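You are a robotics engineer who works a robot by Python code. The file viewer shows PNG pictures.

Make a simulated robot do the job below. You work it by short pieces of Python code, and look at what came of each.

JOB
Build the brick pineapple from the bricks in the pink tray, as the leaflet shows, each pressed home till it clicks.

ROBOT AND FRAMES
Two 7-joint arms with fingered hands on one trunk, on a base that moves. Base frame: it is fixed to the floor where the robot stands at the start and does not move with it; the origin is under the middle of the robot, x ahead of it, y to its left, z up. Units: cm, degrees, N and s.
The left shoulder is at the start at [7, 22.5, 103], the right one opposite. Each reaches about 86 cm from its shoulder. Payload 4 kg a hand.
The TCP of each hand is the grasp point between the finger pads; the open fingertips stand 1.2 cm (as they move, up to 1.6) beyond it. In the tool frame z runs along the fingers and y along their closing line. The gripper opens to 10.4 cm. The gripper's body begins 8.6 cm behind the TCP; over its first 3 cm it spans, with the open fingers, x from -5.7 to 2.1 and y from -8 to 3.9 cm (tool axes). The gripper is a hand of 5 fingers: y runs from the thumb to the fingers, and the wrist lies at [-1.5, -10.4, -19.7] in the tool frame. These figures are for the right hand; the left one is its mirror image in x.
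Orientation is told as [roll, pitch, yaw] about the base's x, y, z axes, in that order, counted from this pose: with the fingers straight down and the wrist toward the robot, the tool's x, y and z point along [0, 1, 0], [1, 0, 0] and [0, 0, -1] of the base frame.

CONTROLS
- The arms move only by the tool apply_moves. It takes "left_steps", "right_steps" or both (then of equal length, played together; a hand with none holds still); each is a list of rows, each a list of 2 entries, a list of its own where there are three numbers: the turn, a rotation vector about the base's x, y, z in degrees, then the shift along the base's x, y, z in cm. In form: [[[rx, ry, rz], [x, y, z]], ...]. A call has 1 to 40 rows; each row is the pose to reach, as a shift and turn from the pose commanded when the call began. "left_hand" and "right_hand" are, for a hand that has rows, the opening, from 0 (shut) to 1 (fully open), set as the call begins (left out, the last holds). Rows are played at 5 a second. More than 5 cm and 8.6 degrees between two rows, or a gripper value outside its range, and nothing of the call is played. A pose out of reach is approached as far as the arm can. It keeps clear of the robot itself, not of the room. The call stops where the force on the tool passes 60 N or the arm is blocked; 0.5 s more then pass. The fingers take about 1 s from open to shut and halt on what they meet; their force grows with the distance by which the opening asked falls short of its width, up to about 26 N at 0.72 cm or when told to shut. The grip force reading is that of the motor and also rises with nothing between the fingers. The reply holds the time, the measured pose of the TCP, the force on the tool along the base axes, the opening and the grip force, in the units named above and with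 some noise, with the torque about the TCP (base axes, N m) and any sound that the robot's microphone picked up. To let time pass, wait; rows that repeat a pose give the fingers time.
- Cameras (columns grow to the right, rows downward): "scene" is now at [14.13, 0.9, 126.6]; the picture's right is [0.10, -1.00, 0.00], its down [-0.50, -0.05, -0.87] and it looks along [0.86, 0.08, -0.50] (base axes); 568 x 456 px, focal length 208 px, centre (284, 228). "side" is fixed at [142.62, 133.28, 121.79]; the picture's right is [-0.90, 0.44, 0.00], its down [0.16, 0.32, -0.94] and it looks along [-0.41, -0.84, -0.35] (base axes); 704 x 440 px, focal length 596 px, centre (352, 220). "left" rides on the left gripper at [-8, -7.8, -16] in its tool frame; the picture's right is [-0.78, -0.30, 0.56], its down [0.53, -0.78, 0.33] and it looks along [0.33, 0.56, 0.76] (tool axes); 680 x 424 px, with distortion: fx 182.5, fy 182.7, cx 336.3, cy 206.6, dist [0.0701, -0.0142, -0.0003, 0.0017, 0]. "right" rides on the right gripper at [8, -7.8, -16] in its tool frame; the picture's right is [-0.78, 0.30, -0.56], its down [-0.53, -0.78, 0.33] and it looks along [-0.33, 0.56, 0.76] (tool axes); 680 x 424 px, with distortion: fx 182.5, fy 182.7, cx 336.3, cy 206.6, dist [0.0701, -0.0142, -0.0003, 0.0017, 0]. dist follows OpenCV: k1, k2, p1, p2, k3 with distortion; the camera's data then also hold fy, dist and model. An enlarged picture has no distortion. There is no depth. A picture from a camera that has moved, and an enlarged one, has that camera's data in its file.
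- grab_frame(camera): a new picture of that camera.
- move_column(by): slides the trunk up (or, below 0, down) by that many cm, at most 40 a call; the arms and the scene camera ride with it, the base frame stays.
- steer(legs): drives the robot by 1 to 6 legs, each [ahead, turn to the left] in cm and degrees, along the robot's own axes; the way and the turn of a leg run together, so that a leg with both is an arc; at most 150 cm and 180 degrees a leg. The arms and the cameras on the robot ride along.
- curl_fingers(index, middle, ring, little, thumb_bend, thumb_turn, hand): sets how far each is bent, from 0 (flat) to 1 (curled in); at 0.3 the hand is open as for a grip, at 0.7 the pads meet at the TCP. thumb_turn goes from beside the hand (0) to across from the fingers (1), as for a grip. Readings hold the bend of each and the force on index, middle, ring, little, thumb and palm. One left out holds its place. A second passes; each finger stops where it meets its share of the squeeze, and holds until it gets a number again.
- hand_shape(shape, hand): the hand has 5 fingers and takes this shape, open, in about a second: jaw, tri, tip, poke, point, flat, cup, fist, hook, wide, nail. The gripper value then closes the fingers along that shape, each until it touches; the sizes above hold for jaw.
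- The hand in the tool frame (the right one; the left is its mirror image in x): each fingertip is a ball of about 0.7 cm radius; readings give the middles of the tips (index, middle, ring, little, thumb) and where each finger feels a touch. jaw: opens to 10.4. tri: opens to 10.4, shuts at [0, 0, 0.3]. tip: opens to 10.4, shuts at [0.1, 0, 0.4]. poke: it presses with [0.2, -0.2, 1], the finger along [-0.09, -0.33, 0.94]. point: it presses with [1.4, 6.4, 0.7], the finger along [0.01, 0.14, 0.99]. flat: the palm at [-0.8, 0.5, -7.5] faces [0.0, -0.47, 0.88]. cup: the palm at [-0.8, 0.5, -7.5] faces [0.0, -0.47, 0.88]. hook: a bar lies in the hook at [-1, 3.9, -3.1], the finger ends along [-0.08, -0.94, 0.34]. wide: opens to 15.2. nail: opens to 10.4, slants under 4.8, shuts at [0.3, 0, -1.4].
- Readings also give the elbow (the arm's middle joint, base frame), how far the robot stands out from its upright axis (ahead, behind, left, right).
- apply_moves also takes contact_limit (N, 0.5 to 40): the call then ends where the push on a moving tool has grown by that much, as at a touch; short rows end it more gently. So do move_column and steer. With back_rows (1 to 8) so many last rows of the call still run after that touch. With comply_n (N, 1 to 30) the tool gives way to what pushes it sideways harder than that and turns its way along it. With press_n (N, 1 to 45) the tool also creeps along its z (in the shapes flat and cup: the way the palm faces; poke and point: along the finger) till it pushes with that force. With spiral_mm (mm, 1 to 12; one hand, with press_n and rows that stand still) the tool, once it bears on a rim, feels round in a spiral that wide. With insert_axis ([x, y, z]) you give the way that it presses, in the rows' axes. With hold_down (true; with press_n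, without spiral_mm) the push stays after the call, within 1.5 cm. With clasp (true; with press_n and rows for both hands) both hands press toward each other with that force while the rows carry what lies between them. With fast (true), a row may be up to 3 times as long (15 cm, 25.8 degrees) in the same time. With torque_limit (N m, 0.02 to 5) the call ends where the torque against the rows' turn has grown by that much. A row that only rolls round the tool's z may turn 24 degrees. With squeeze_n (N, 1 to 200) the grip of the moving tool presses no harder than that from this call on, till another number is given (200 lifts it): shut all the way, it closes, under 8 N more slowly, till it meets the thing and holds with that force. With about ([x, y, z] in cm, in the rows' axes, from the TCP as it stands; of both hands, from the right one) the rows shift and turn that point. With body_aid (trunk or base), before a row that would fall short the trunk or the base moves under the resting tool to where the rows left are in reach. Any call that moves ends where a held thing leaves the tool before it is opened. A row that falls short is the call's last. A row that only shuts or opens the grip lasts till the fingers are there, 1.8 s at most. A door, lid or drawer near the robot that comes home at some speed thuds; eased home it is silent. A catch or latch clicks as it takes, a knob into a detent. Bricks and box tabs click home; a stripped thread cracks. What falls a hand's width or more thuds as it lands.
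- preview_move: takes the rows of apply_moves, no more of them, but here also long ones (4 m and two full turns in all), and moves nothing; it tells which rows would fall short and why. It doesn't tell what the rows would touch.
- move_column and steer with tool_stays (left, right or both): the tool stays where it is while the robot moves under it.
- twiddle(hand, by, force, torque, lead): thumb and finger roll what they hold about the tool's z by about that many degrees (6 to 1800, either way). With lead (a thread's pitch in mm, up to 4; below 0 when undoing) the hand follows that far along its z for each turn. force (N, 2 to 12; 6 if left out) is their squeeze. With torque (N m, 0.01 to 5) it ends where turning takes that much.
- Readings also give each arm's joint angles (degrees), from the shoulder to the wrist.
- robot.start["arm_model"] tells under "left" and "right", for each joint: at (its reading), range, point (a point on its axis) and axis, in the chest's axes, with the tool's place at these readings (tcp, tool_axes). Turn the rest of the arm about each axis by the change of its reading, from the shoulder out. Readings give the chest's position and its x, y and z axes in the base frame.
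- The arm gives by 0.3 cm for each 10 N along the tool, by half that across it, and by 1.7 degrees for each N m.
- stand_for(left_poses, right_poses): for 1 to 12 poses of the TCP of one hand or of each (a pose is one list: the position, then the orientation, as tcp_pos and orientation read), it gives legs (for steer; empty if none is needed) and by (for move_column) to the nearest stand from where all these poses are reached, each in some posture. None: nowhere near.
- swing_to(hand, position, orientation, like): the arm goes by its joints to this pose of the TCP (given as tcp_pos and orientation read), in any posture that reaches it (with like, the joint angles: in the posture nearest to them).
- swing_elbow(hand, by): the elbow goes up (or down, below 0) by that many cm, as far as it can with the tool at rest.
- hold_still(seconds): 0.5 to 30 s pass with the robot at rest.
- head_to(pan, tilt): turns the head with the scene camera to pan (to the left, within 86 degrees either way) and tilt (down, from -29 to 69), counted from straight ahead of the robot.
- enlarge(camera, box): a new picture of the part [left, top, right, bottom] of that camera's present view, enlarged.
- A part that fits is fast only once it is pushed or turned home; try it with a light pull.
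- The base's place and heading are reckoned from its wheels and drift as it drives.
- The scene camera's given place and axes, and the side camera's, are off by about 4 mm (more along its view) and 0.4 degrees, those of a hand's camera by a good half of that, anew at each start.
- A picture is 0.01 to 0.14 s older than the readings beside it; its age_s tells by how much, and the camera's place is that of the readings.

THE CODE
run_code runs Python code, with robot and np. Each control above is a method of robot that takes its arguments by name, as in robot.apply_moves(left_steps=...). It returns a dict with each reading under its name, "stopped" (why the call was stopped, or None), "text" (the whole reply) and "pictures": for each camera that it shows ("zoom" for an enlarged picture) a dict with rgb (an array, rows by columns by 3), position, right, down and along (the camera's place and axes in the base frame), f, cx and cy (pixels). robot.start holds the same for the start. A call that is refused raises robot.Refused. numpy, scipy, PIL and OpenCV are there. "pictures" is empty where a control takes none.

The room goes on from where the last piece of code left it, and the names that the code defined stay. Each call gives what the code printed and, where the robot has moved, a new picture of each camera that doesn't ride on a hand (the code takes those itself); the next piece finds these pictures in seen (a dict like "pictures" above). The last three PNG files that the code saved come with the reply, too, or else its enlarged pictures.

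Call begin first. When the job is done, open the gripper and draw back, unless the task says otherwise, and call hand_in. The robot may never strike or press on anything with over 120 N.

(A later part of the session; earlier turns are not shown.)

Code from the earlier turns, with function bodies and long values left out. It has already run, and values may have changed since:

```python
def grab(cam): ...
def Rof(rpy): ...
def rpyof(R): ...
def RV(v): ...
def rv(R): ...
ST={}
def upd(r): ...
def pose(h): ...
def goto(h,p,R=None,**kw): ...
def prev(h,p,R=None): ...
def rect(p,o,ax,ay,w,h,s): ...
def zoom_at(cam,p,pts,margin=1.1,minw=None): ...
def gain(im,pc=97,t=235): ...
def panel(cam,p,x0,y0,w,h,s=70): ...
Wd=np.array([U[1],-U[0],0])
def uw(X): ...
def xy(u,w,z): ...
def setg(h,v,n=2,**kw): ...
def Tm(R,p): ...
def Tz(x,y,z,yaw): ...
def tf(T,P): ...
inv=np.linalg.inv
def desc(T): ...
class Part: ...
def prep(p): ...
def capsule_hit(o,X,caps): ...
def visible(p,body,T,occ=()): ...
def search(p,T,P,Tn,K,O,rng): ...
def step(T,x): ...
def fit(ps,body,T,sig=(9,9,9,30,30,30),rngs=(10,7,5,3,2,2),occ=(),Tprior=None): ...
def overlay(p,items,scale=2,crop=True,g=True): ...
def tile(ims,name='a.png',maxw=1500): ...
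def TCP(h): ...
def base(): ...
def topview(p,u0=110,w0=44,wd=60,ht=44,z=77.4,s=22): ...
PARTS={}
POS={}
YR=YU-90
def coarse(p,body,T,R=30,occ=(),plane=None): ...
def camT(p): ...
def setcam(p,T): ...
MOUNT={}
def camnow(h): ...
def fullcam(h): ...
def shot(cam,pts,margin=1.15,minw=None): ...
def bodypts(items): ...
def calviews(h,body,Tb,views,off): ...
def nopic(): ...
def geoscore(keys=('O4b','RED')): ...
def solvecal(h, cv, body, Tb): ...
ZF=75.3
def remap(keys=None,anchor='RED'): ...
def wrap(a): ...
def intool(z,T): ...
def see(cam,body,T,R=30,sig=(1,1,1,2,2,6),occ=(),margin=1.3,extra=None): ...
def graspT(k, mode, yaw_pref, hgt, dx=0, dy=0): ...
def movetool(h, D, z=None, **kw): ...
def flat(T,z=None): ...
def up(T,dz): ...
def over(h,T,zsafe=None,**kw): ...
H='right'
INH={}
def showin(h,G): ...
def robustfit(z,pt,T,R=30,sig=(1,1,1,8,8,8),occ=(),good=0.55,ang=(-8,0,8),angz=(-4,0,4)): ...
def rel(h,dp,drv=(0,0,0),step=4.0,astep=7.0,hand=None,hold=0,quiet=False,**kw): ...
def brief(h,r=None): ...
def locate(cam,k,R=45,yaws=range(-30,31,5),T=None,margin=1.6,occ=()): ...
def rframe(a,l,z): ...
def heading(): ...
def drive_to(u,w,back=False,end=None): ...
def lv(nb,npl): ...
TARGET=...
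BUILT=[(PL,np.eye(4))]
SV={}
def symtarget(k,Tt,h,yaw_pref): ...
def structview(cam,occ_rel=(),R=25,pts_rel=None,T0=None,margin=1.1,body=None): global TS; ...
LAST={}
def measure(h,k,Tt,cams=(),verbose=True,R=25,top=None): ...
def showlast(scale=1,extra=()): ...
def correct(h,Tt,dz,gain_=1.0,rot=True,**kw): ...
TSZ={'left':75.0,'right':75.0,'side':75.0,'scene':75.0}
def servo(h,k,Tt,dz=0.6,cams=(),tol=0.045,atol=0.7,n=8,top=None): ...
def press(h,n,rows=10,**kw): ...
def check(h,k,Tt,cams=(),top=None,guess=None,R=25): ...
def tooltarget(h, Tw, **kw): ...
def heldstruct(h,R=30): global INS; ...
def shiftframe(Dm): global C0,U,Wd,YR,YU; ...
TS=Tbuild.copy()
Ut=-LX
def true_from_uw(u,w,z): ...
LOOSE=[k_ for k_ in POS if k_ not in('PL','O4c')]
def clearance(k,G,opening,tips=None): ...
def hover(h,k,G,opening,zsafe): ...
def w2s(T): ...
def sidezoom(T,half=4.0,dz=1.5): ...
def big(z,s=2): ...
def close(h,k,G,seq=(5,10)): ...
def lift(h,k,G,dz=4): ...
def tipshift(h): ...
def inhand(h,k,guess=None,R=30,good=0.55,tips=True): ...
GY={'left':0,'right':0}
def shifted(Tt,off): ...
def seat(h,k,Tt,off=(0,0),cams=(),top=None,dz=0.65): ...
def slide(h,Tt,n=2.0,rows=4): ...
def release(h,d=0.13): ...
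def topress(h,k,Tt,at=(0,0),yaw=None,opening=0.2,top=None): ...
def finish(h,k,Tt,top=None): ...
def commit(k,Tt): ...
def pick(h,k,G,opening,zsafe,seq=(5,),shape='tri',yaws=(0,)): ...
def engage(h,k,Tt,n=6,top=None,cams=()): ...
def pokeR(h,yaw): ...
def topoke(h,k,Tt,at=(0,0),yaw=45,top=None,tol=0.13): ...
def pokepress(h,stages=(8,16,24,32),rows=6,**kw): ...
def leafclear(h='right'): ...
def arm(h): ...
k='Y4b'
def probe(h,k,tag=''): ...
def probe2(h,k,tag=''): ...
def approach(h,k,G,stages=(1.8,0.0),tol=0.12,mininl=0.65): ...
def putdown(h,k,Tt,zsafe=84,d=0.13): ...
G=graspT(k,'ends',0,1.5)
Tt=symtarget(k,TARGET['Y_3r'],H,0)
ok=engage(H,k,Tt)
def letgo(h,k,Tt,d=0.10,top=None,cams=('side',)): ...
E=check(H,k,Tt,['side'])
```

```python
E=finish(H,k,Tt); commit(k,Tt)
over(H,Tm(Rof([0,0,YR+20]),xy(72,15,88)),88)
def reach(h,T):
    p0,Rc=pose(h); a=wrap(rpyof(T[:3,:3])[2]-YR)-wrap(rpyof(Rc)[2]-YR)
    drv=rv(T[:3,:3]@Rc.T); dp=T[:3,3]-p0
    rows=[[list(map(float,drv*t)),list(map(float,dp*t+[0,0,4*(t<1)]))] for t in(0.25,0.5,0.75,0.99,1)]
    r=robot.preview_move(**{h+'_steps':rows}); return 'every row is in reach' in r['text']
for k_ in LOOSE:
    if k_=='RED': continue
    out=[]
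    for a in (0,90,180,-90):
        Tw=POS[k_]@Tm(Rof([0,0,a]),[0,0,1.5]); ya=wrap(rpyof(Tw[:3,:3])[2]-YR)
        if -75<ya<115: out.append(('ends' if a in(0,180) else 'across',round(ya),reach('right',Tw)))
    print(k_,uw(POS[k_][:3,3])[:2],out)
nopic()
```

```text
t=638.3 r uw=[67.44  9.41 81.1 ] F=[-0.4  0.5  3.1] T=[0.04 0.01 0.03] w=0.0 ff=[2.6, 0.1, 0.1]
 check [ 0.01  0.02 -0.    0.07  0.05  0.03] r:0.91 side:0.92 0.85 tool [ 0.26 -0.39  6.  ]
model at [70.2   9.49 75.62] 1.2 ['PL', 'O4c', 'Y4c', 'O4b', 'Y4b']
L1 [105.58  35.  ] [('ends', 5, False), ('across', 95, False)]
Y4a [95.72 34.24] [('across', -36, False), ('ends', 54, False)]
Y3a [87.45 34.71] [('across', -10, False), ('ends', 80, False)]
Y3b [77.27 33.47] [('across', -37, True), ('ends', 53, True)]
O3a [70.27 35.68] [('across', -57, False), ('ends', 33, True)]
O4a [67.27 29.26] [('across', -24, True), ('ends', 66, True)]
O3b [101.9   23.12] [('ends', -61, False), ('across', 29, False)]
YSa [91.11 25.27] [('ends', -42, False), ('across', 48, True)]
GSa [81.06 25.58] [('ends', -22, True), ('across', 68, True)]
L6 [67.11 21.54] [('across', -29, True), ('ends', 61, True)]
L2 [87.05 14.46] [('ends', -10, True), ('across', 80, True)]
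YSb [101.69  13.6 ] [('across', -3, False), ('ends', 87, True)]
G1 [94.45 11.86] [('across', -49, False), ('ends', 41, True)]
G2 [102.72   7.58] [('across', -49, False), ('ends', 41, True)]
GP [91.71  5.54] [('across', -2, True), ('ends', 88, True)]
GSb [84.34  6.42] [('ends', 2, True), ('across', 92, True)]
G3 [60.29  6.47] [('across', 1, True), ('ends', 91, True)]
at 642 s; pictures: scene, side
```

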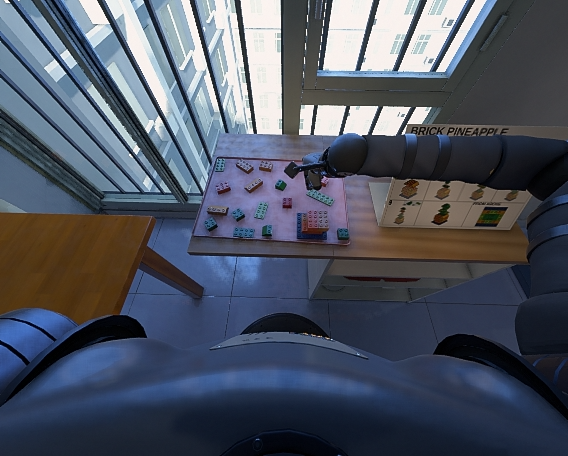

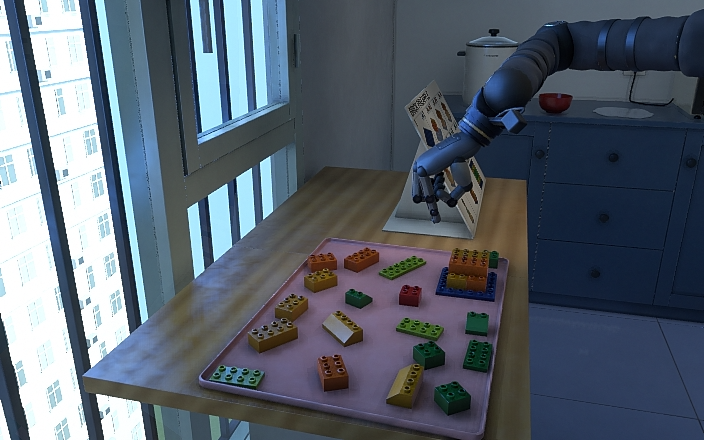

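```python
def parkR():
    goto('right',xy(*uw(ST['right_tcp_pos'])[:2],max(95,ST['right_tcp_pos'][2])),quiet=True)
    goto('right',xy(52,12,110),Rof([0,0,YR+10]),quiet=True); goto('right',xy(36,12,112),Rof([0,0,YR]),quiet=True); arm('right')
def unparkR():
    goto('right',xy(54,12,108),Rof([0,0,YR+10]),quiet=True); goto('right',xy(58,8,92),Rof([0,0,YR+10]),quiet=True); arm('right')
def parkL():
    goto('left',xy(*uw(ST['left_tcp_pos'])[:2],max(96,ST['left_tcp_pos'][2])),quiet=True)
    goto('left',xy(105,12,98),Rof([0,0,YR]),quiet=True); goto('left',xy(126,4,100),Rof([0,0,YR+20]),quiet=True); goto('left',xy(141,-12,100),Rof([0,0,YR+50]),quiet=True); arm('left')
def unparkL():
    goto('left',xy(126,4,100),Rof([0,0,YR+20]),quiet=True); goto('left',xy(102,16,92),Rof([0,0,YR-10]),quiet=True); arm('left')
def deepclose(h,k,G,w0):
    INH[h]=inv(G); GY[h]=inv(G)[1,3]
    for i,sq in enumerate((8,12,12,14,16,16)):
        r=setg(h,0,n=4,squeeze_n=sq)
        print('  shut',sq,'w',ST[h+'_width'],'g',ST[h+'_gripper_force'],'F',ST[h+'_contact_force'],'ff',[ST[h+'_finger forces'][j] for j in(0,1,4)],'shift',round(tipshift(h),2))
        if ST[h+'_gripper_force']>sq-2.5 and (ST[h+'_width']<w0-1.15 or ST[h+'_finger forces'][4]>sq-3): break
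    setg(h,0,n=2,squeeze_n=10)
    r=rel(h,[0,0,1.0],step=0.5,hold=1,quiet=True); z,T=probe2(h,k,'lift')
    if T[2,3]<ZF+0.5 or ST[h+'_finger forces'][4]<4: print('NOT LIFTED'); return False,z,T
    r=rel(h,[0,0,2.5],step=0.8,hold=1,quiet=True); z,T=probe2(h,k,'lift')
    return True,z,T
def traypick(h,k,G,w0,zsafe,gap=1.2):
    print(clearance(k,G,w0+gap))
    upd(robot.hand_shape(shape='tri',hand=h)); hover(h,k,G,w0+gap,zsafe)
    T,inf,z=locate(h,k,yaws=(0,)); assert inf['inl']>0.65
    assert approach(h,k,G)
    return deepclose(h,k,G,w0)
parkR(); unparkL()
k='Y4a'; G=graspT(k,'across',-30,1.45)
ok,z,T=traypick('left',k,G,3.17,86); tile([overlay(z,[(PARTS[k],T)],1)])
```

```text
right tcp [ 36.22  11.65 111.92] yaw 0.1 q [108.6, 81.3, -78.4, 109.2, 84.9, -85.0, 28.0] elbow [ 21.73 -22.93 117.12] leaf 25.2
left tcp [101.72  16.07  92.14] yaw -9.9 q [109.5, 62.0, -118.8, 117.4, 61.5, -51.5, 56.8] elbow [127.47 -13.76 119.55] leaf 51.9
[((4.47, 'Y3a'), [94.7, 37.1]), ((2.9, 'Y3a'), [93.3, 36.1]), ((5.59, 'L1'), [97.4, 31.9])]
left tcp [95.68 34.14 81.  ] yaw -36.1 q [83.7, 29.4, -106.1, 55.8, 107.4, -35.0, -17.4] elbow [114.11  -0.69 110.46] leaf 46.8
 located Y4a [95.57 34.25 75.47] -125.3 0.81
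 approach 1.8 inl 0.77 move [ 0.14 -0.03  2.18] [-0.06  0.05 -0.83]
 approach 0.0 inl 0.75 move [0.04 0.13 1.86] [-0.1  -0.05  0.27]
 at grasp: rest [-0.08 -0.03  0.03] [-0.13  0.12 -0.17] 0.67
  shut 8 w 1.86 g 8.0 F [0.3, -1.9, 8.9] ff [3.5, 2.5, 6.3] shift -0.27
lift brick [95.95 33.86 76.33] [-2.06  0.47] tips in brick [[0.88, 1.68, 1.26], [-1.07, 1.8, 1.25], [-0.03, -1.77, 1.19]] ff [5.6, 4.9, 10.3] F [0.1, 0.7, -1.3] g 10.3 w 1.82 0.62
lift brick [95.78 33.93 78.82] [-1.85  0.57] tips in brick [[0.89, 1.67, 1.26], [-1.07, 1.79, 1.25], [-0.02, -1.78, 1.2]] ff [5.7, 4.9, 10.4] F [0.5, -0.7, 0.4] g 10.1 w 1.82 0.63
at 663 s; pictures: scene, side, a.png
```

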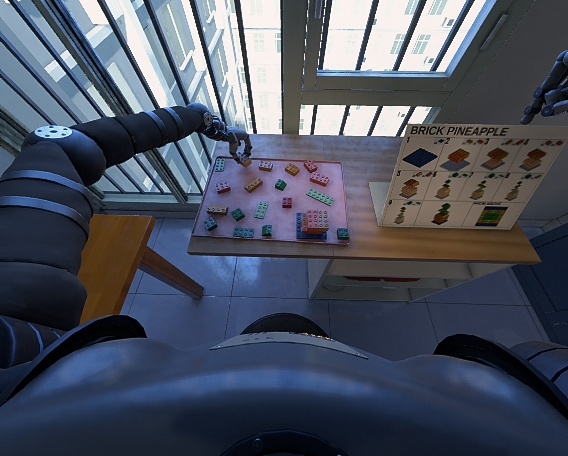

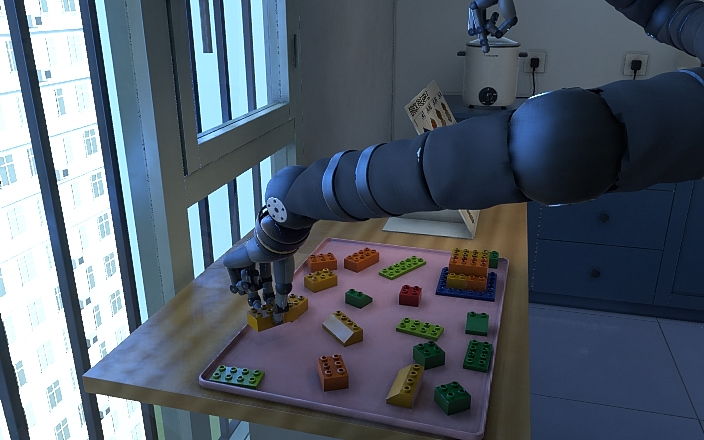

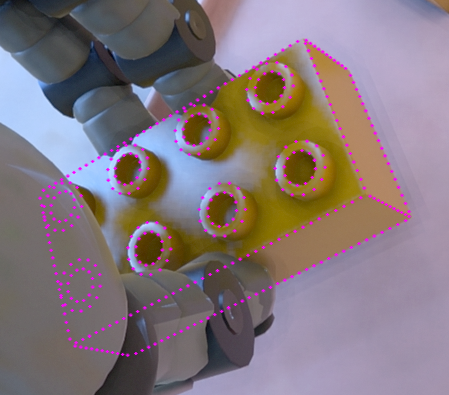

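```python
def stageT(h,k,handyaw,u=52,w=7):
    Tb_=Tm(Rof([0,0,YR+handyaw]),[0,0,0])@INH[h]
    return Tz(*xy(u,w,0)[:2],75.0,desc(Tb_)[5])
T,inf,z=putdown('left',k,stageT('left',k,-75),87); arm('left')
parkL(); unparkR()
G=graspT(k,'ends',10,1.5); G[:3,3]-=G[:3,0]*0.3
T,inf,z=pick(H,k,G,7.6,88,(5,8))
Tt=symtarget(k,TARGET['Y_3l'],H,0)
over(H,TS@up(shifted(Tt,(-0.4,0)),3.0)@inv(INH[H]),86); arm(H)
E=measure(H,k,Tt,['side']); showlast(1)
```

```text
t=671.2 l uw=[51.66  6.97 76.69] F=[-0.8  0.  -0.1] T=[0.01 0.   0.03] w=1.82 ff=[5.9, 4.9, 10.9]
   | stopped in row 7 (left hand): the force on the tool changed by as much as was asked
 bend [0.64, 0.64, 1.0, 1.0, 0.61, 1.0]
t=672.5 l uw=[51.66  6.98 76.67] F=[ 0.   0.2 -0.2] T=[ 0.   -0.04  0.  ] w=4.84 ff=[0.0, 0.0, 0.0]
 tips [[-0.66, 2.55, 0.4], [1.09, 2.79, 0.45], [2.49, -0.4, -6.61], [3.69, -0.54, -7.0], [0.36, -3.63, 0.26]] fingers
 located Y4a [52.08  6.94 75.2 ] -167.7 0.95
left tcp [51.76  7.14 80.18] yaw -74.7 q [68.9, -7.2, -91.9, 75.0, 63.4, -47.1, 11.1] elbow [ 93.17   0.17 102.57] leaf 11.9
left tcp [141.31 -11.95 100.07] yaw 50.0 q [96.5, 128.0, -81.7, 116.9, 69.7, -74.6, 38.9] elbow [126.39 -48.69 112.6 ] leaf 91.9
right tcp [58.25  7.91 92.16] yaw 10.0 q [90.0, 62.9, -95.1, 136.2, 51.6, -71.5, 70.7] elbow [ 25.54 -12.83 113.72] leaf 19.3
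right tcp [52.02  7.24 80.72] yaw 12.2 q [77.0, 72.3, -104.9, 129.9, 33.3, -51.9, 66.9] elbow [ 23.43 -18.01 110.81] leaf 12.3
 located Y4a [52.01  6.81 75.06] -168.4 0.95
 approach 1.8 inl 0.96 move [-0.19 -0.33  2.42] [-0.18 -0.08  0.51]
 approach 0.0 inl 0.96 move [ 0.12 -0.03  1.88] [0.33 0.07 0.08]
 at grasp: rest [ 0.04  0.01 -0.09] [-0.19 -0.04  0.04] 0.94
t=693.7 r uw=[51.71  6.95 76.54] F=[-0.5  0.1  1.1] T=[-0.02  0.01  0.02] w=5.98 ff=[2.7, 2.1, 4.7]
t=694.6 r uw=[51.71  6.95 76.53] F=[ 0.4 -0.1 -0.8] T=[-0.01  0.    0.03] w=5.86 ff=[4.1, 3.4, 7.5]
 tool in brick [-0.07  0.32  1.46] turn [-1.   -0.57 -0.78]
t=696.1 r uw=[51.62  6.92 80.53] F=[ 0.  -0.3 -0.5] T=[-0.01  0.02 -0.04] w=5.86 ff=[4.1, 3.4, 7.5]
 tool in brick [-0.06  0.31  1.48] turn [-1.75 -0.69 -0.75]
  inl 0.91 bottom z 79.07940284655525
right tcp [73.49  9.51 82.68] yaw 0.2 q [76.4, 28.2, -98.9, 119.6, 35.4, -84.9, 98.4] elbow [ 40.58  -0.33 106.96] leaf 25.0
 err [ 0.02 -0.37  3.33 -0.79 -0.36 -0.31] hand only [ 0.03 -0.36  3.34 -0.47 -0.38 -0.42] r:0.5/0.87 side:0.88 joint:0.82
at 700 s; pictures: scene, side, a.png
```

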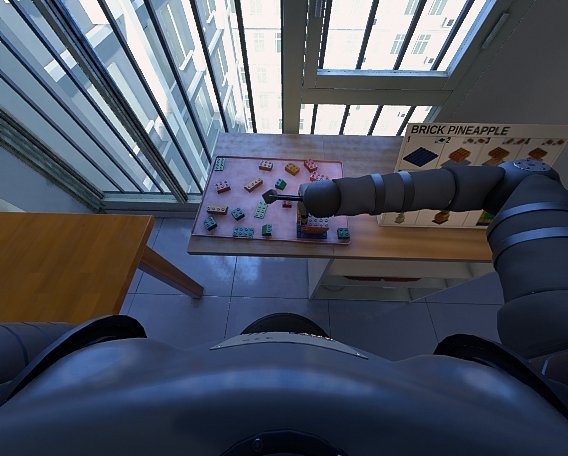

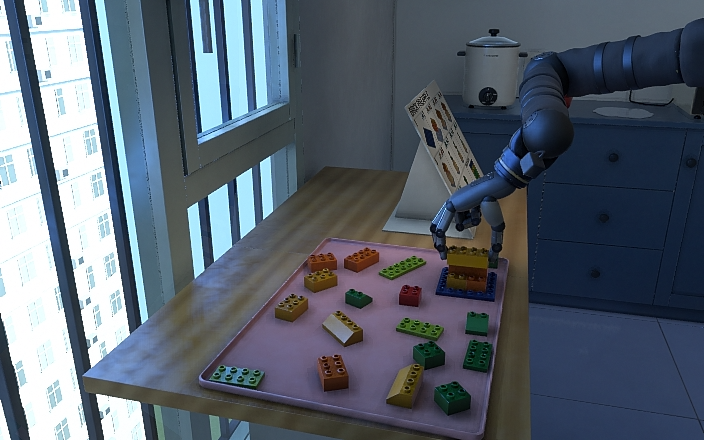

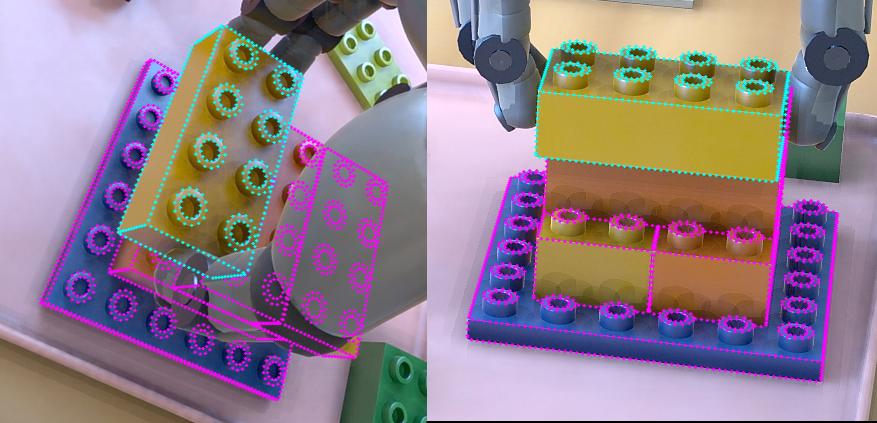

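```python
def seat(h,k,Tt,off=(0,0),cams=(),top=None,dz=0.65):
    off=np.array(off,float)
    if np.any(off!=0):
        measure(h,k,Tt,cams,top=top)
        r=correct(h,shifted(Tt,off),LAST['E'][2],contact_limit=3); measure(h,k,Tt,cams,top=top)
        r=correct(h,shifted(Tt,off),dz+0.1,contact_limit=3)
        if r['stopped']: return False
    ok=servo(h,k,Tt,dz,cams,top=top,tol=0.06,atol=0.8); print(' servo',ok)
    return ok
ok=seat(H,k,Tt,(-0.3,0),['side']); assert ok
ok=engage(H,k,Tt,cams=['side']); assert ok
r=press(H,6,5); E=measure(H,k,Tt,['side'])
E=letgo(H,k,Tt)
assert np.abs(E[:2]).max()<0.08 and E[2]<0.4
topoke(H,k,Tt,at=(0.85,0))
ck=pokepress(H,(6,11,16,22)); print(ck)
E=finish(H,k,Tt); showlast(1)
if ck and abs(E[2])<0.05: commit(k,Tt)
```

```text
err [ 0.02 -0.37  3.33 -0.78 -0.36 -0.32] hand only [ 0.03 -0.36  3.34 -0.52 -0.41 -0.44] r:0.5/0.86 side:0.88 joint:0.81
 err [-0.   -0.31  3.33 -0.93 -0.5  -0.86] hand only [ 0.01 -0.3   3.33 -0.5  -0.54 -0.95] r:0.51/0.88 side:0.87 joint:0.82
 err [-0.01 -0.21  0.81 -0.31 -0.19  0.86] hand only [ 0.01 -0.21  0.83 -0.07 -0.31  0.71] r:0.47/0.88 side:0.83 joint:0.87
 err [-0.06 -0.04  0.57  0.01  0.34 -0.02] hand only [-0.04 -0.04  0.59  0.45  0.27 -0.17] r:0.47/0.87 side:0.83 joint:0.88
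 servo True
t=704.5 r uw=[72.99  9.47 79.73] F=[-0.3 -0.2  1.8] T=[ 0.    0.01 -0.02] w=5.81 ff=[4.2, 3.4, 7.6]
 err [-0.   -0.01  0.32  1.78  0.24  0.11] hand only [ 0.01 -0.    0.34  2.03  0.08 -0.03] r:0.46/0.88 side:0.82 joint:0.9
t=705.9 r uw=[73.18  9.47 79.58] F=[0.4 0.1 6.2] T=[-0.03  0.02 -0.04] w=5.83 ff=[4.0, 3.6, 7.6]
 err [-0.   -0.01  0.26  4.28  0.3   0.12] hand only [ 0.01 -0.    0.25  4.52  0.22 -0.02] r:0.45/0.89 side:0.82 joint:0.9
t=706.7 r uw=[73.26  9.57 79.61] F=[ 0.  -1.2  2.5] T=[0.01 0.07 0.04] w=5.87 ff=[4.3, 3.4, 7.3]
 bend [0.47, 0.47, 1.0, 1.0, 0.47, 0.99]
t=708.0 r uw=[73.07  9.55 79.58] F=[ 1.  -0.2 -0.4] T=[ 0.01 -0.01 -0.01] w=8.44 ff=[0.1, 0.0, 0.0]
 tips [[0.63, 4.81, 0.45], [-1.14, 4.99, 0.4], [-2.57, -0.44, -6.51], [-3.65, -0.58, -7.04], [-0.21, -5.04, 0.21]] fingers
 check [ 0.02 -0.    0.25  5.71  0.24 -0.16] r:0.42 0.92 tool [-0.05  0.21  1.64]
 check [-0.    0.01  0.22  5.54  0.32 -0.07] r:0.64 side:0.88 0.89 tool [-0.05  0.26  6.67]
 check [-0.03 -0.    0.2   5.14  0.52  0.1 ] r:0.81 0.85 tool [0.11 1.37 5.69]
   tip off [-0.01 -0.   -1.53]
 check [-0.04 -0.02  0.18  5.06  0.55  0.21] r:0.71 0.78 tool [-0.    1.41  4.09]
   tip off [-0.05 -0.12  0.08]
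t=717.2 r uw=[72.14  9.29 81.05] F=[-1.  -0.6  3.8] T=[-0.01 -0.02  0.03] w=0.02 ff=[4.6, 0.0, 0.1]
t=718.9 r uw=[72.11  9.41 81.09] F=[-0.6 -1.7 10. ] T=[-0.06 -0.09  0.  ] w=0.02 ff=[11.9, 0.0, 0.0]
t=720.6 r uw=[71.93  9.65 80.78] F=[-0.5 -3.1 11.9] T=[-0.02  0.    0.01] w=0.02 ff=[16.8, 0.0, 0.0]
t=722.4 r uw=[71.98  9.76 80.79] F=[ 2.4 -4.9 21. ] T=[ 0.05 -0.09 -0.01] w=0.02 ff=[25.4, 0.0, 0.1]
   | heard: click
True
t=723.7 r uw=[71.97  9.26 80.83] F=[-1.   0.1  1.6] T=[ 0.03 -0.01 -0.02] w=0.02 ff=[1.3, 0.1, 0.0]
 check [-0.   -0.   -0.    0.1   0.16  0.24] r:0.85 side:0.64 0.68 tool [-0.66  1.25  5.7 ]
model at [70.09  8.67 75.42] 0.6 ['PL', 'O4c', 'Y4c', 'O4b', 'Y4b', 'Y4a']
at 725 s; pictures: scene, side, a.png
```

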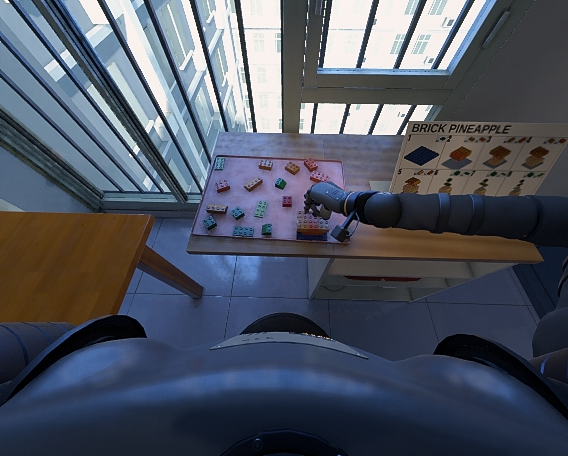

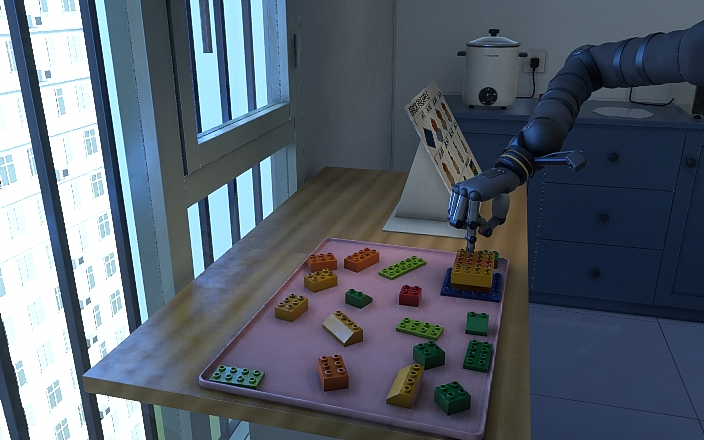

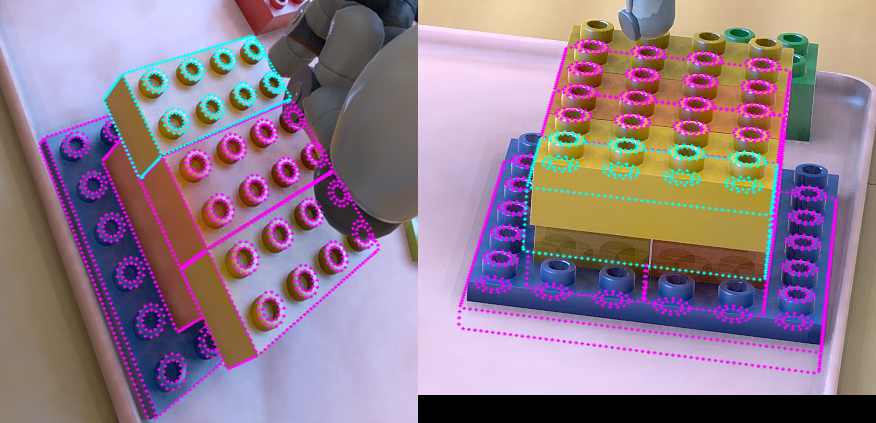

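```python
# side camera: seed from the hand camera's estimate
Tg=SV['side'].copy(); Tg=flat(Tg,ZF); Tg[:3,3]-=Ut*1.6
zr,T,inf,z=structview('side',R=15,T0=Tg); print(desc(T),inf['inl']); o1=overlay(z,[(BUILT,T)],1)
W2S=flat(SV['side'],0)@inv(flat(TS,0)); print(desc(W2S))
_sv=structview
def structview(cam,occ_rel=(),R=25,pts_rel=None,T0=None,margin=1.1,body=None):
    if cam=='side' and T0 is None: T0=flat(W2S@TS,TSZ['side']); R=min(R,16)
    return _sv(cam,occ_rel,R,pts_rel,T0,margin,body)
def w2s(T): return W2S@T
def look(h,R=25,**kw):
    zr,T,inf,z=structview(h,R=R,**kw); LAST.update(tool=inv(T)@z['tcp'],TSh=T,z=z); print(' look',inf['inl'],'model',uw(T[:3,3]),desc(T)[3:]-[0,0,YR-90],'tool',LAST['tool'][:3,3]); return inf['inl']
rel(H,[0,0,2],quiet=True); upd(robot.hand_shape(shape='tri',hand=H)); setg(H,7.8/10.4)
Gm=Tm(Rof([0,0,90]),[0,0,lv(1,1)+1.3])
look(H); tooltarget(H,up(Gm,4),step=2); look(H); tooltarget(H,up(Gm,1.8)); look(H); tooltarget(H,Gm,contact_limit=3); look(H)
for sq in(5,10): r=setg(H,0,n=3,squeeze_n=sq); brief(H,r)
INS=inv(LAST['tool'])
r=rel(H,[0,0,0.6],step=0.3,hold=2); z,T=heldstruct(H)
d=xy(70.3,11.3,0)-T[:3,3]; d[2]=0
r=rel(H,d,step=0.8,hold=1); r=rel(H,[0,0,-1.2],step=0.1,contact_limit=2.5)
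release(H,0.1); TS=flat(TCP(H)@INS,ZF); rel(H,[0,0,4],step=1,quiet=True); look(H)
zr,T,inf,z=structview('side'); print(inf['inl']); tile([o1,overlay(z,[(BUILT,T)],1)])
```

```text
[  84.03   60.36   75.34   -0.16   -0.08 -131.85] 0.87
[-2.02 -2.04  0.    0.    0.   -2.34]
 look 0.82 model [70.02  8.65 75.5 ] [ 0.08 -0.02  0.62] tool [-1.83  0.64 10.24]
 look 0.81 model [70.16  8.65 75.5 ] [ 0.12 -0.14  0.69] tool [-0.04  0.13  7.9 ]
 look 0.75 model [70.23  8.66 75.35] [ 0.09 -0.18  0.75] tool [ 0.01 -0.02  5.73]
 look 0.7 model [70.18  8.7  75.47] [ 0.13 -0.14  0.62] tool [0.08 0.12 3.79]
t=733.8 r uw=[70.15  8.74 79.2 ] F=[0.3 0.  0.5] T=[-0.02  0.   -0.01] w=6.03 ff=[2.2, 2.6, 4.5]
t=734.8 r uw=[70.16  8.73 79.19] F=[-0.3  0.   0.7] T=[0.04 0.02 0.04] w=5.85 ff=[4.7, 4.7, 9.2]
t=735.6 r uw=[70.16  8.73 79.88] F=[-0.6 -0.1 -1.8] T=[ 0.01  0.04 -0.02] w=5.82 ff=[4.7, 4.6, 9.2]
 held model [70.32  8.58 75.99] [  0.57   0.43 -89.21] 0.69 tool in model [0.06 0.12 3.77]
t=736.8 r uw=[70.11 11.4  79.73] F=[-0.7 -0.2 -0.7] T=[ 0.02 -0.01  0.01] w=5.82 ff=[4.5, 4.6, 9.3]
t=739.2 r uw=[70.18 11.46 79.09] F=[-0.6  0.8  0.9] T=[ 0.04  0.02 -0.01] w=5.82 ff=[4.5, 4.7, 9.2]
   | stopped in row 10 (right hand): the force on the tool changed by as much as was asked
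 bend [0.48, 0.48, 1.0, 1.0, 0.47, 1.0]
t=740.5 r uw=[70.18 11.47 79.06] F=[-0.2 -0.7  0.4] T=[-0.05  0.02 -0.03] w=8.39 ff=[0.0, 0.0, 0.1]
 tips [[0.62, 4.81, 0.38], [-1.16, 4.97, 0.42], [-2.47, -0.5, -6.52], [-3.64, -0.6, -7.0], [-0.4, -5.01, 0.25]] fingers
 look 0.83 model [70.26 11.42 75.54] [ 0.15 -0.15  0.78] tool [0.17 0.05 7.71]
0.87
at 742 s; pictures: scene, side, a.png
```

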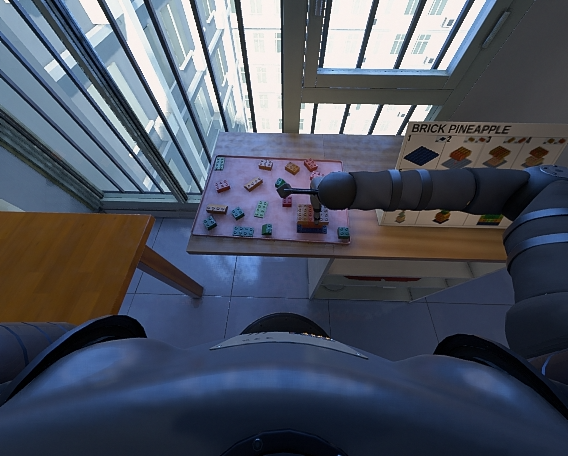

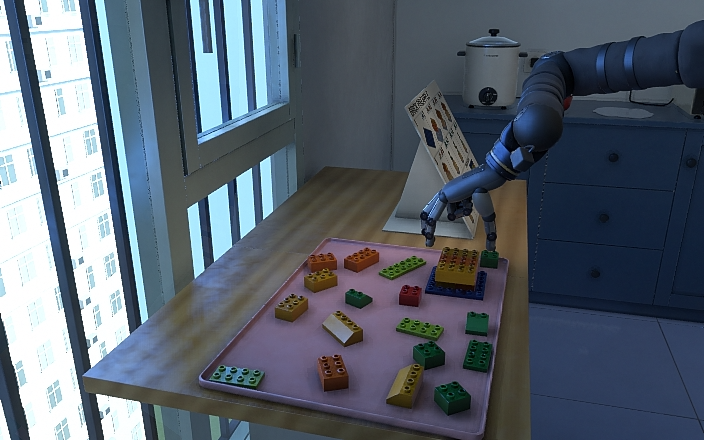

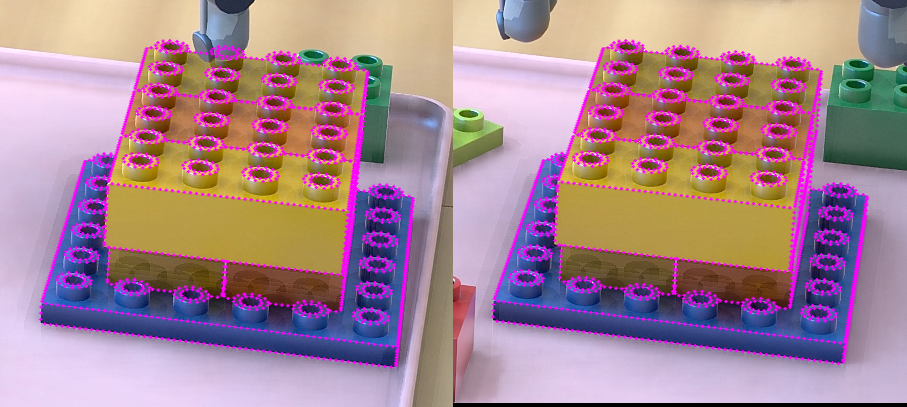

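```python
k='Y3b'; G=graspT(k,'across',-30,1.45)
ok,z,T=traypick(H,k,G,3.17,87); assert ok
T,inf,z=putdown(H,k,stageT(H,k,10),87)
G=graspT(k,'across',10,1.55)
T,inf,z=pick(H,k,G,4.6,81,(5,8))
Tt=symtarget(k,TARGET['Y_4fr'],H,0)
over(H,TS@up(Tt,1.6)@inv(INH[H]),86); arm(H)
E=measure(H,k,Tt,['side']); showlast(1)
```

```text
[((2.65, 'O3a'), [76.2, 36.3]), ((1.76, 'O3a'), [74.8, 35.2]), ((3.63, 'GSa'), [79.0, 31.2])]
right tcp [77.28 33.5  81.09] yaw -36.9 q [76.0, -9.6, -88.7, 35.0, 41.5, -78.4, 89.6] elbow [ 61.86   1.5  106.33] leaf 26.8
 located Y3b [77.35 33.46 75.38] -127.5 0.89
 approach 1.8 inl 0.87 move [0.07 0.02 2.58] [-0.07  0.14  0.63]
 approach 0.0 inl 0.86 move [ 0.06 -0.1   1.77] [ 0.37 -0.15 -0.37]
 at grasp: rest [ 0.03 -0.05 -0.03] [-0.02  0.2  -0.04] 0.78
  shut 8 w 1.61 g 8.2 F [1.1, -2.8, 7.6] ff [3.1, 3.9, 7.2] shift -0.3
lift brick [77.51 33.13 76.31] [-2.42 -0.03] tips in brick [[-0.91, 1.72, 1.19], [0.92, 1.8, 1.06], [0.13, -1.67, 1.07]] ff [5.1, 6.0, 11.0] F [-0.7, 0.1, 0.9] g 9.8 w 1.52 0.65
lift brick [77.63 33.14 78.86] [-2.39 -0.33] tips in brick [[-0.92, 1.71, 1.2], [0.91, 1.78, 1.06], [0.12, -1.69, 1.08]] ff [5.0, 6.1, 11.1] F [0.0, 0.8, 0.0] g 9.9 w 1.52 0.67
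t=763.0 r uw=[52.06  7.14 76.57] F=[-0.4 -0.1  0.2] T=[0.   0.03 0.02] w=1.52 ff=[5.5, 6.3, 11.8]
   | stopped in row 10 (right hand): the force on the tool changed by as much as was asked
 bend [0.63, 0.63, 1.0, 1.0, 0.62, 1.0]
t=764.2 r uw=[52.06  7.14 76.55] F=[0.6 0.1 0.1] T=[-0.02 -0.03  0.03] w=4.82 ff=[0.0, 0.1, 0.0]
 tips [[0.57, 2.74, 0.34], [-1.15, 2.63, 0.33], [-2.48, -0.41, -6.53], [-3.67, -0.44, -7.02], [-0.27, -3.49, 0.44]] fingers
 located Y3b [52.02  6.79 75.1 ] -80.5 0.92
right tcp [51.99  6.67 81.16] yaw 9.7 q [71.2, 72.8, -98.4, 131.4, 32.5, -55.8, 68.2] elbow [ 23.19 -18.35 109.78] leaf 13.1
 located Y3b [52.04  6.84 75.01] -80.3 0.89
 approach 1.8 inl 0.89 move [0.08 0.1  2.73] [-0.3   0.17  0.02]
 approach 0.0 inl 0.9 move [-0.06  0.16  1.77] [-0.01 -0.13  0.08]
 at grasp: rest [ 0.04 -0.14  0.05] [-0.13 -0.14  0.06] 0.83
t=774.1 r uw=[52.06  6.89 76.49] F=[-0.6 -1.5 -0.1] T=[ 0.    0.   -0.02] w=2.65 ff=[2.9, 2.6, 5.3]
t=775.0 r uw=[52.06  6.89 76.49] F=[ 0.1 -0.2  0.3] T=[-0.01  0.   -0.02] w=2.7 ff=[4.4, 3.7, 8.1]
 tool in brick [-0.01  0.11  1.46] turn [-0.12  0.35 -0.47]
t=776.6 r uw=[52.05  6.78 80.42] F=[ 0.1 -0.8  0.4] T=[0.02 0.03 0.03] w=2.7 ff=[4.3, 3.7, 8.1]
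 tool in brick [-0.02  0.09  1.48] turn [-0.28  0.6  -0.53]
  inl 0.72 bottom z 79.04817669991411
right tcp [67.79  9.95 83.06] yaw 0.3 q [72.8, 38.6, -94.5, 123.9, 33.5, -83.4, 91.0] elbow [ 35.34  -3.97 106.18] leaf 22.0
 err [-0.09  0.13  1.78 -0.16  0.85  0.29] hand only [-0.06  0.12  1.77 -0.41  0.19 -0.07] r:0.81/0.73 side:0.86 joint:0.76
at 779 s; pictures: scene, side, a.png
```

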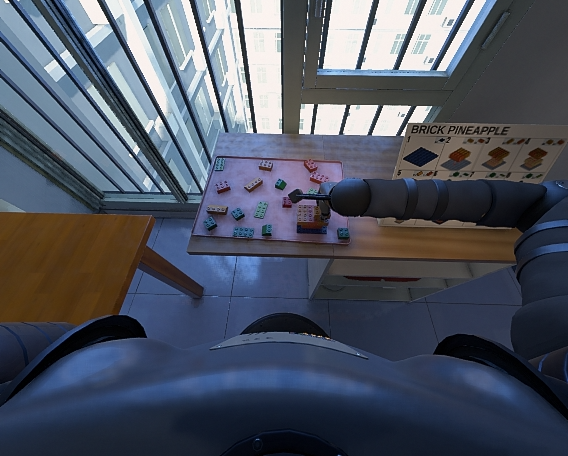

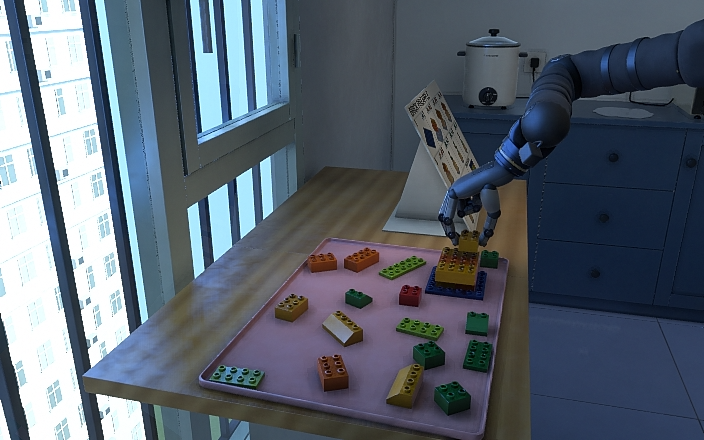

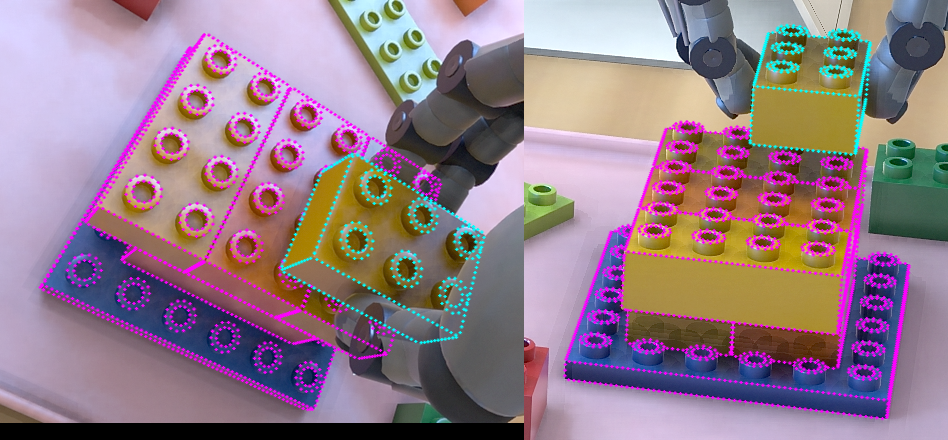

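```python
import io,contextlib
@contextlib.contextmanager
def hush(keep=('STOP','stopped','SHORT','out of reach','heard','NOT','left the tool')):
    f=io.StringIO()
    try:
        with contextlib.redirect_stdout(f): yield
    except BaseException:
        print(f.getvalue()[-2500:]); raise
    else:
        for l in f.getvalue().split('\n'):
            if any(x in l for x in keep) and 'as much as was asked' not in l: print(l)
def place(h,k,Tt,off=(0,0),cams=('side',),top=None,pre=6,d=0.10):
    with hush():
        ok=seat(h,k,Tt,off,cams,top); assert ok
        ok=engage(h,k,Tt,cams=cams,top=top); assert ok
    print(' engaged',LAST['E'])
    with hush():
        r=press(h,pre,5); E=measure(h,k,Tt,cams,top=top)
        E=letgo(h,k,Tt,d,top)
    print(' released',E,'model',uw(TS[:3,3]))
    assert np.abs(E[:2]).max()<0.08 and E[2]<0.42
def home(h,k,Tt,ats=((0,0),),stages=(6,12,18,24),top=None,yaw=45):
    ck=False
    for at in ats:
        with hush(): topoke(h,k,Tt,at=at,top=top,yaw=yaw)
        ck=pokepress(h,stages) or ck
        with hush(): E=finish(h,k,Tt,top)
        print(' pressed',ck,E)
        if ck and abs(E[2])<0.05: break
    if ck and abs(E[2])<0.05: commit(k,Tt)
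    else: print('NOT HOME')
    return ck
place(H,k,Tt)
home(H,k,Tt,((-0.8,0),(0.8,0))); showlast(1)
```

```text
engaged [ 0.   -0.    0.36  0.38 -0.13 -0.11]
 released [-0.   -0.01  0.34  0.35  0.06 -0.04] model [70.05 11.12 75.43]
t=795.2 r uw=[68.    9.66 82.84] F=[-0.5 -1.3  6.6] T=[-0.02 -0.02  0.02] w=0.0 ff=[6.0, 0.0, 0.0]
t=796.9 r uw=[68.15  9.54 82.81] F=[ 2.  -0.4 12.3] T=[-0.02 -0.06  0.02] w=0.0 ff=[12.8, 0.0, 0.0]
t=798.6 r uw=[68.21  9.54 82.77] F=[ 0.7  0.4 18.5] T=[-0.04 -0.12 -0.02] w=0.0 ff=[19.4, 0.0, 0.0]
t=800.4 r uw=[68.41  9.63 82.65] F=[ 5.2  1.2 21.8] T=[ 0.04 -0.07  0.  ] w=0.0 ff=[23.4, 0.0, 0.0]
   | heard: click
 pressed True [ 0.11 -0.11 -0.02  0.53  0.17 -1.63]
model at [70.21 11.11 75.51] 0.6 ['PL', 'O4c', 'Y4c', 'O4b', 'Y4b', 'Y4a', 'Y3b']
at 803 s; pictures: scene, side, a.png
```

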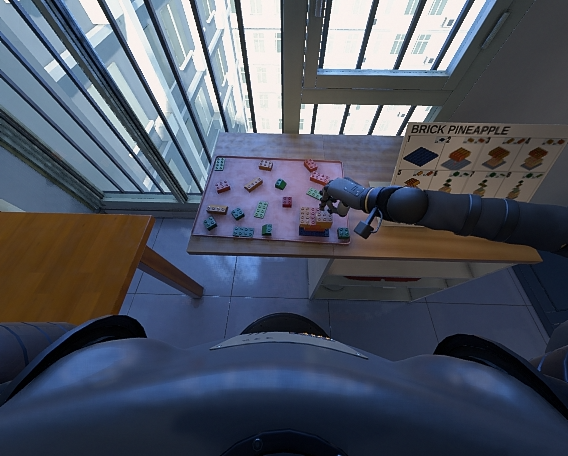

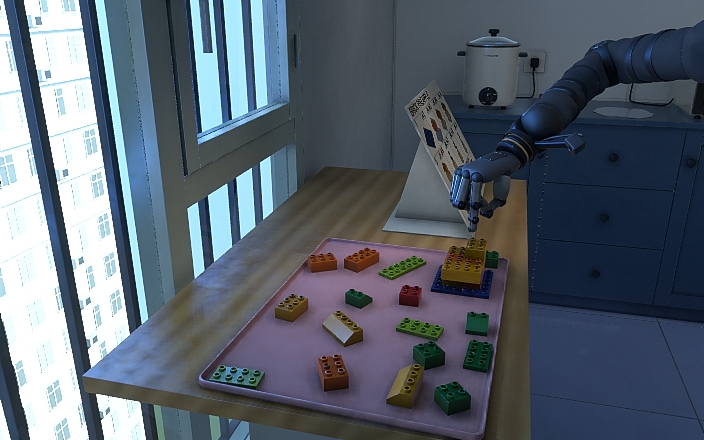

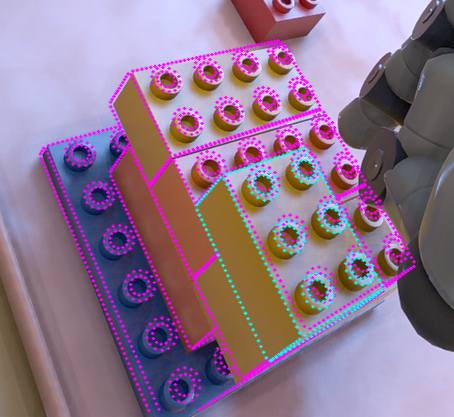

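```python
src6=r'''
def structview(cam,occ_rel=(),R=25,pts_rel=None,T0=None,margin=1.1,body=None):
    global TS
    body=body or BUILT
    if cam=='side' and T0 is None: T0=flat(W2S@TS,TSZ['side']); R=min(R,16)
    T0=TS if T0 is None else T0
    pts=bodypts([(pt,T0@Tl) for pt,Tl in list(body)+list(occ_rel)]) if pts_rel is None else tf(T0,pts_rel)
    z=shot(cam,pts,margin)
    occ=lambda T:[(pt,T@Tl) for pt,Tl in occ_rel]
    sig=(1,1,.3,.25,.25,5) if cam in MOUNT else (1,1,.15,.3,.3,5)
    def go(T,coarse_=True):
        if R and coarse_: T,sc=coarse(z,body,T,R,occ(T))
        Tp=flat(T,TSZ[cam])
        T,inf=fit(z,body,T,sig=sig,rngs=(6,5,4,3),occ=occ(T),Tprior=Tp)
        return fit(z,body,T,sig=sig,rngs=(2,2),occ=occ(T),Tprior=Tp)
    T,inf=go(T0)
    if inf['inl']<0.68:
        c=[]
        for a in(-6,-4,-2,2,4,6):
            T1=T0@Tz(0,0,0,a); T1,sc=coarse(z,body,T1,R+8,occ(T1)); c.append((sc,T1))
        c.sort(key=lambda a:-a[0])
        for sc,T1 in c[:2]:
            T1,i1=go(T1,False)
            if i1['inl']>inf['inl']+0.02: T,inf=T1,i1
    if inf['inl']>0.35:
        if cam in MOUNT: TS=flat(T)
        else: SV[cam]=T
    return setcam(z,inv(T)@camT(z)),T,inf,z
'''
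open('vis6.py','w').write(src6); exec(src6)
last=BUILT.pop(); E=check(H,k,Tt,['side']); print(uw(TS[:3,3]),wrap(desc(TS)[5]-YR+90)); showlast(1); BUILT.append(last)
```

```text
check [ 0.01 -0.01  0.01  0.07 -0.29 -0.04] r:0.87 side:0.88 0.87 tool [-1.11  0.83  5.64]
[69.33 10.25 75.4 ] -0.5573696178275327
at 803 s; pictures: a.png
```

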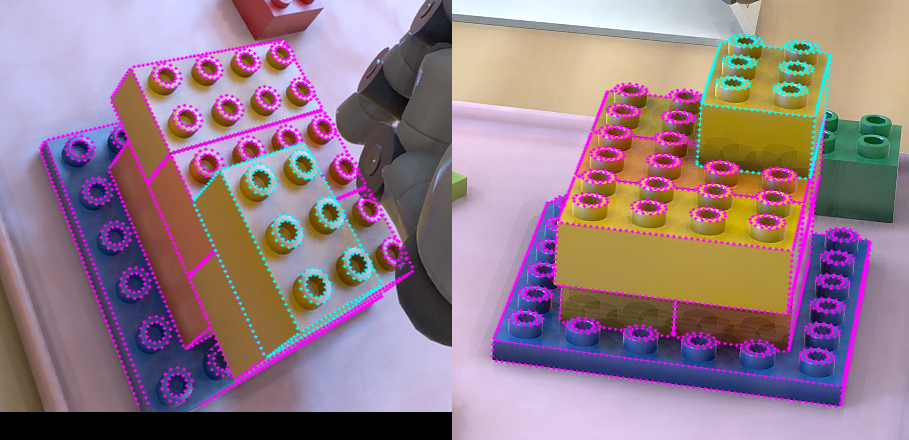

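```python
with hush(): parkR(); unparkL()
k='O3a'; G=graspT(k,'across',-57,1.5)
sgn=np.sign(POS[k][:3,0]@(-Wd)); G[0,3]=0.45*sgn
ok,z,T=traypick('left',k,G,3.17,87,gap=1.0); assert ok
with hush(): T,inf,z=putdown('left',k,stageT('left',k,-50),88); parkL(); unparkR()
print(uw(POS[k][:3,3]),wrap(desc(POS[k])[5]-YR),inf['inl'])
G=graspT(k,'ends',45,1.6)
with hush(): T,inf,z=pick(H,k,G,6.2,88,(5,8))
showin(H,G); print(inf['inl'],T[2,3]); arm(H)
Tt=symtarget(k,TARGET['O_4br'],H,90)
over(H,TS@up(shifted(Tt,(0,0.4)),3.0)@inv(INH[H]),88); arm(H)
E=measure(H,k,Tt,['side']); showlast(1)
```

```text
[((4.95, 'O4a'), [68.1, 37.5]), ((3.91, 'O4a'), [67.2, 36.1]), ((2.62, 'O4a'), [72.4, 33.8])]
SHORT ['left hand out of reach, approached as far as the arm can: row 10 (row 10: the arm is stretched; short by 0.3 cm and 0.0 degrees)']
SHORT ['left hand out of reach, approached as far as the arm can: row 1 (row 1: the arm is stretched; short by 1.8 cm and 0.0 degrees)']
left tcp [70.37 34.86 85.76] yaw -57.2 q [80.4, -13.6, -75.1, 8.9, 96.8, -54.8, -44.7] elbow [ 89.44   1.43 109.75] leaf 25.6
 located O3a [70.4  35.76 75.21] -146.9 0.84
 approach 1.8 inl 0.86 move [0.4  0.54 7.15] [-0.22  0.08 -0.39]
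 approach 0.0 inl 0.83 move [0.42 0.56 8.47] [-0.35  0.03 -0.36]
 at grasp: rest [0.55 0.67 7.44] [-0.31  0.2  -0.41] 0.78
  shut 8 w 0.0 g 7.9 F [0.3, 0.2, -0.2] ff [0.0, 0.0, 0.0] shift -0.14
lift brick [71.35 35.18 83.78] [-6.21 10.12] tips in brick [[2.0, 0.51, 1.34], [0.17, 0.46, 1.08], [1.04, -0.24, 1.3]] ff [0.0, 0.0, 0.1] F [-0.3, 0.6, -1.0] g 10.0 w 0.0 0.16
NOT LIFTED
Traceback (most recent call last):
  File "code95", line 5, in <module>
    ok,z,T=traypick('left',k,G,3.17,87,gap=1.0); assert ok
                                                        ^^
AssertionError
at 824 s; pictures: scene, side, 1080_zoom.png, 1082_zoom.png, 1087_zoom.png
```

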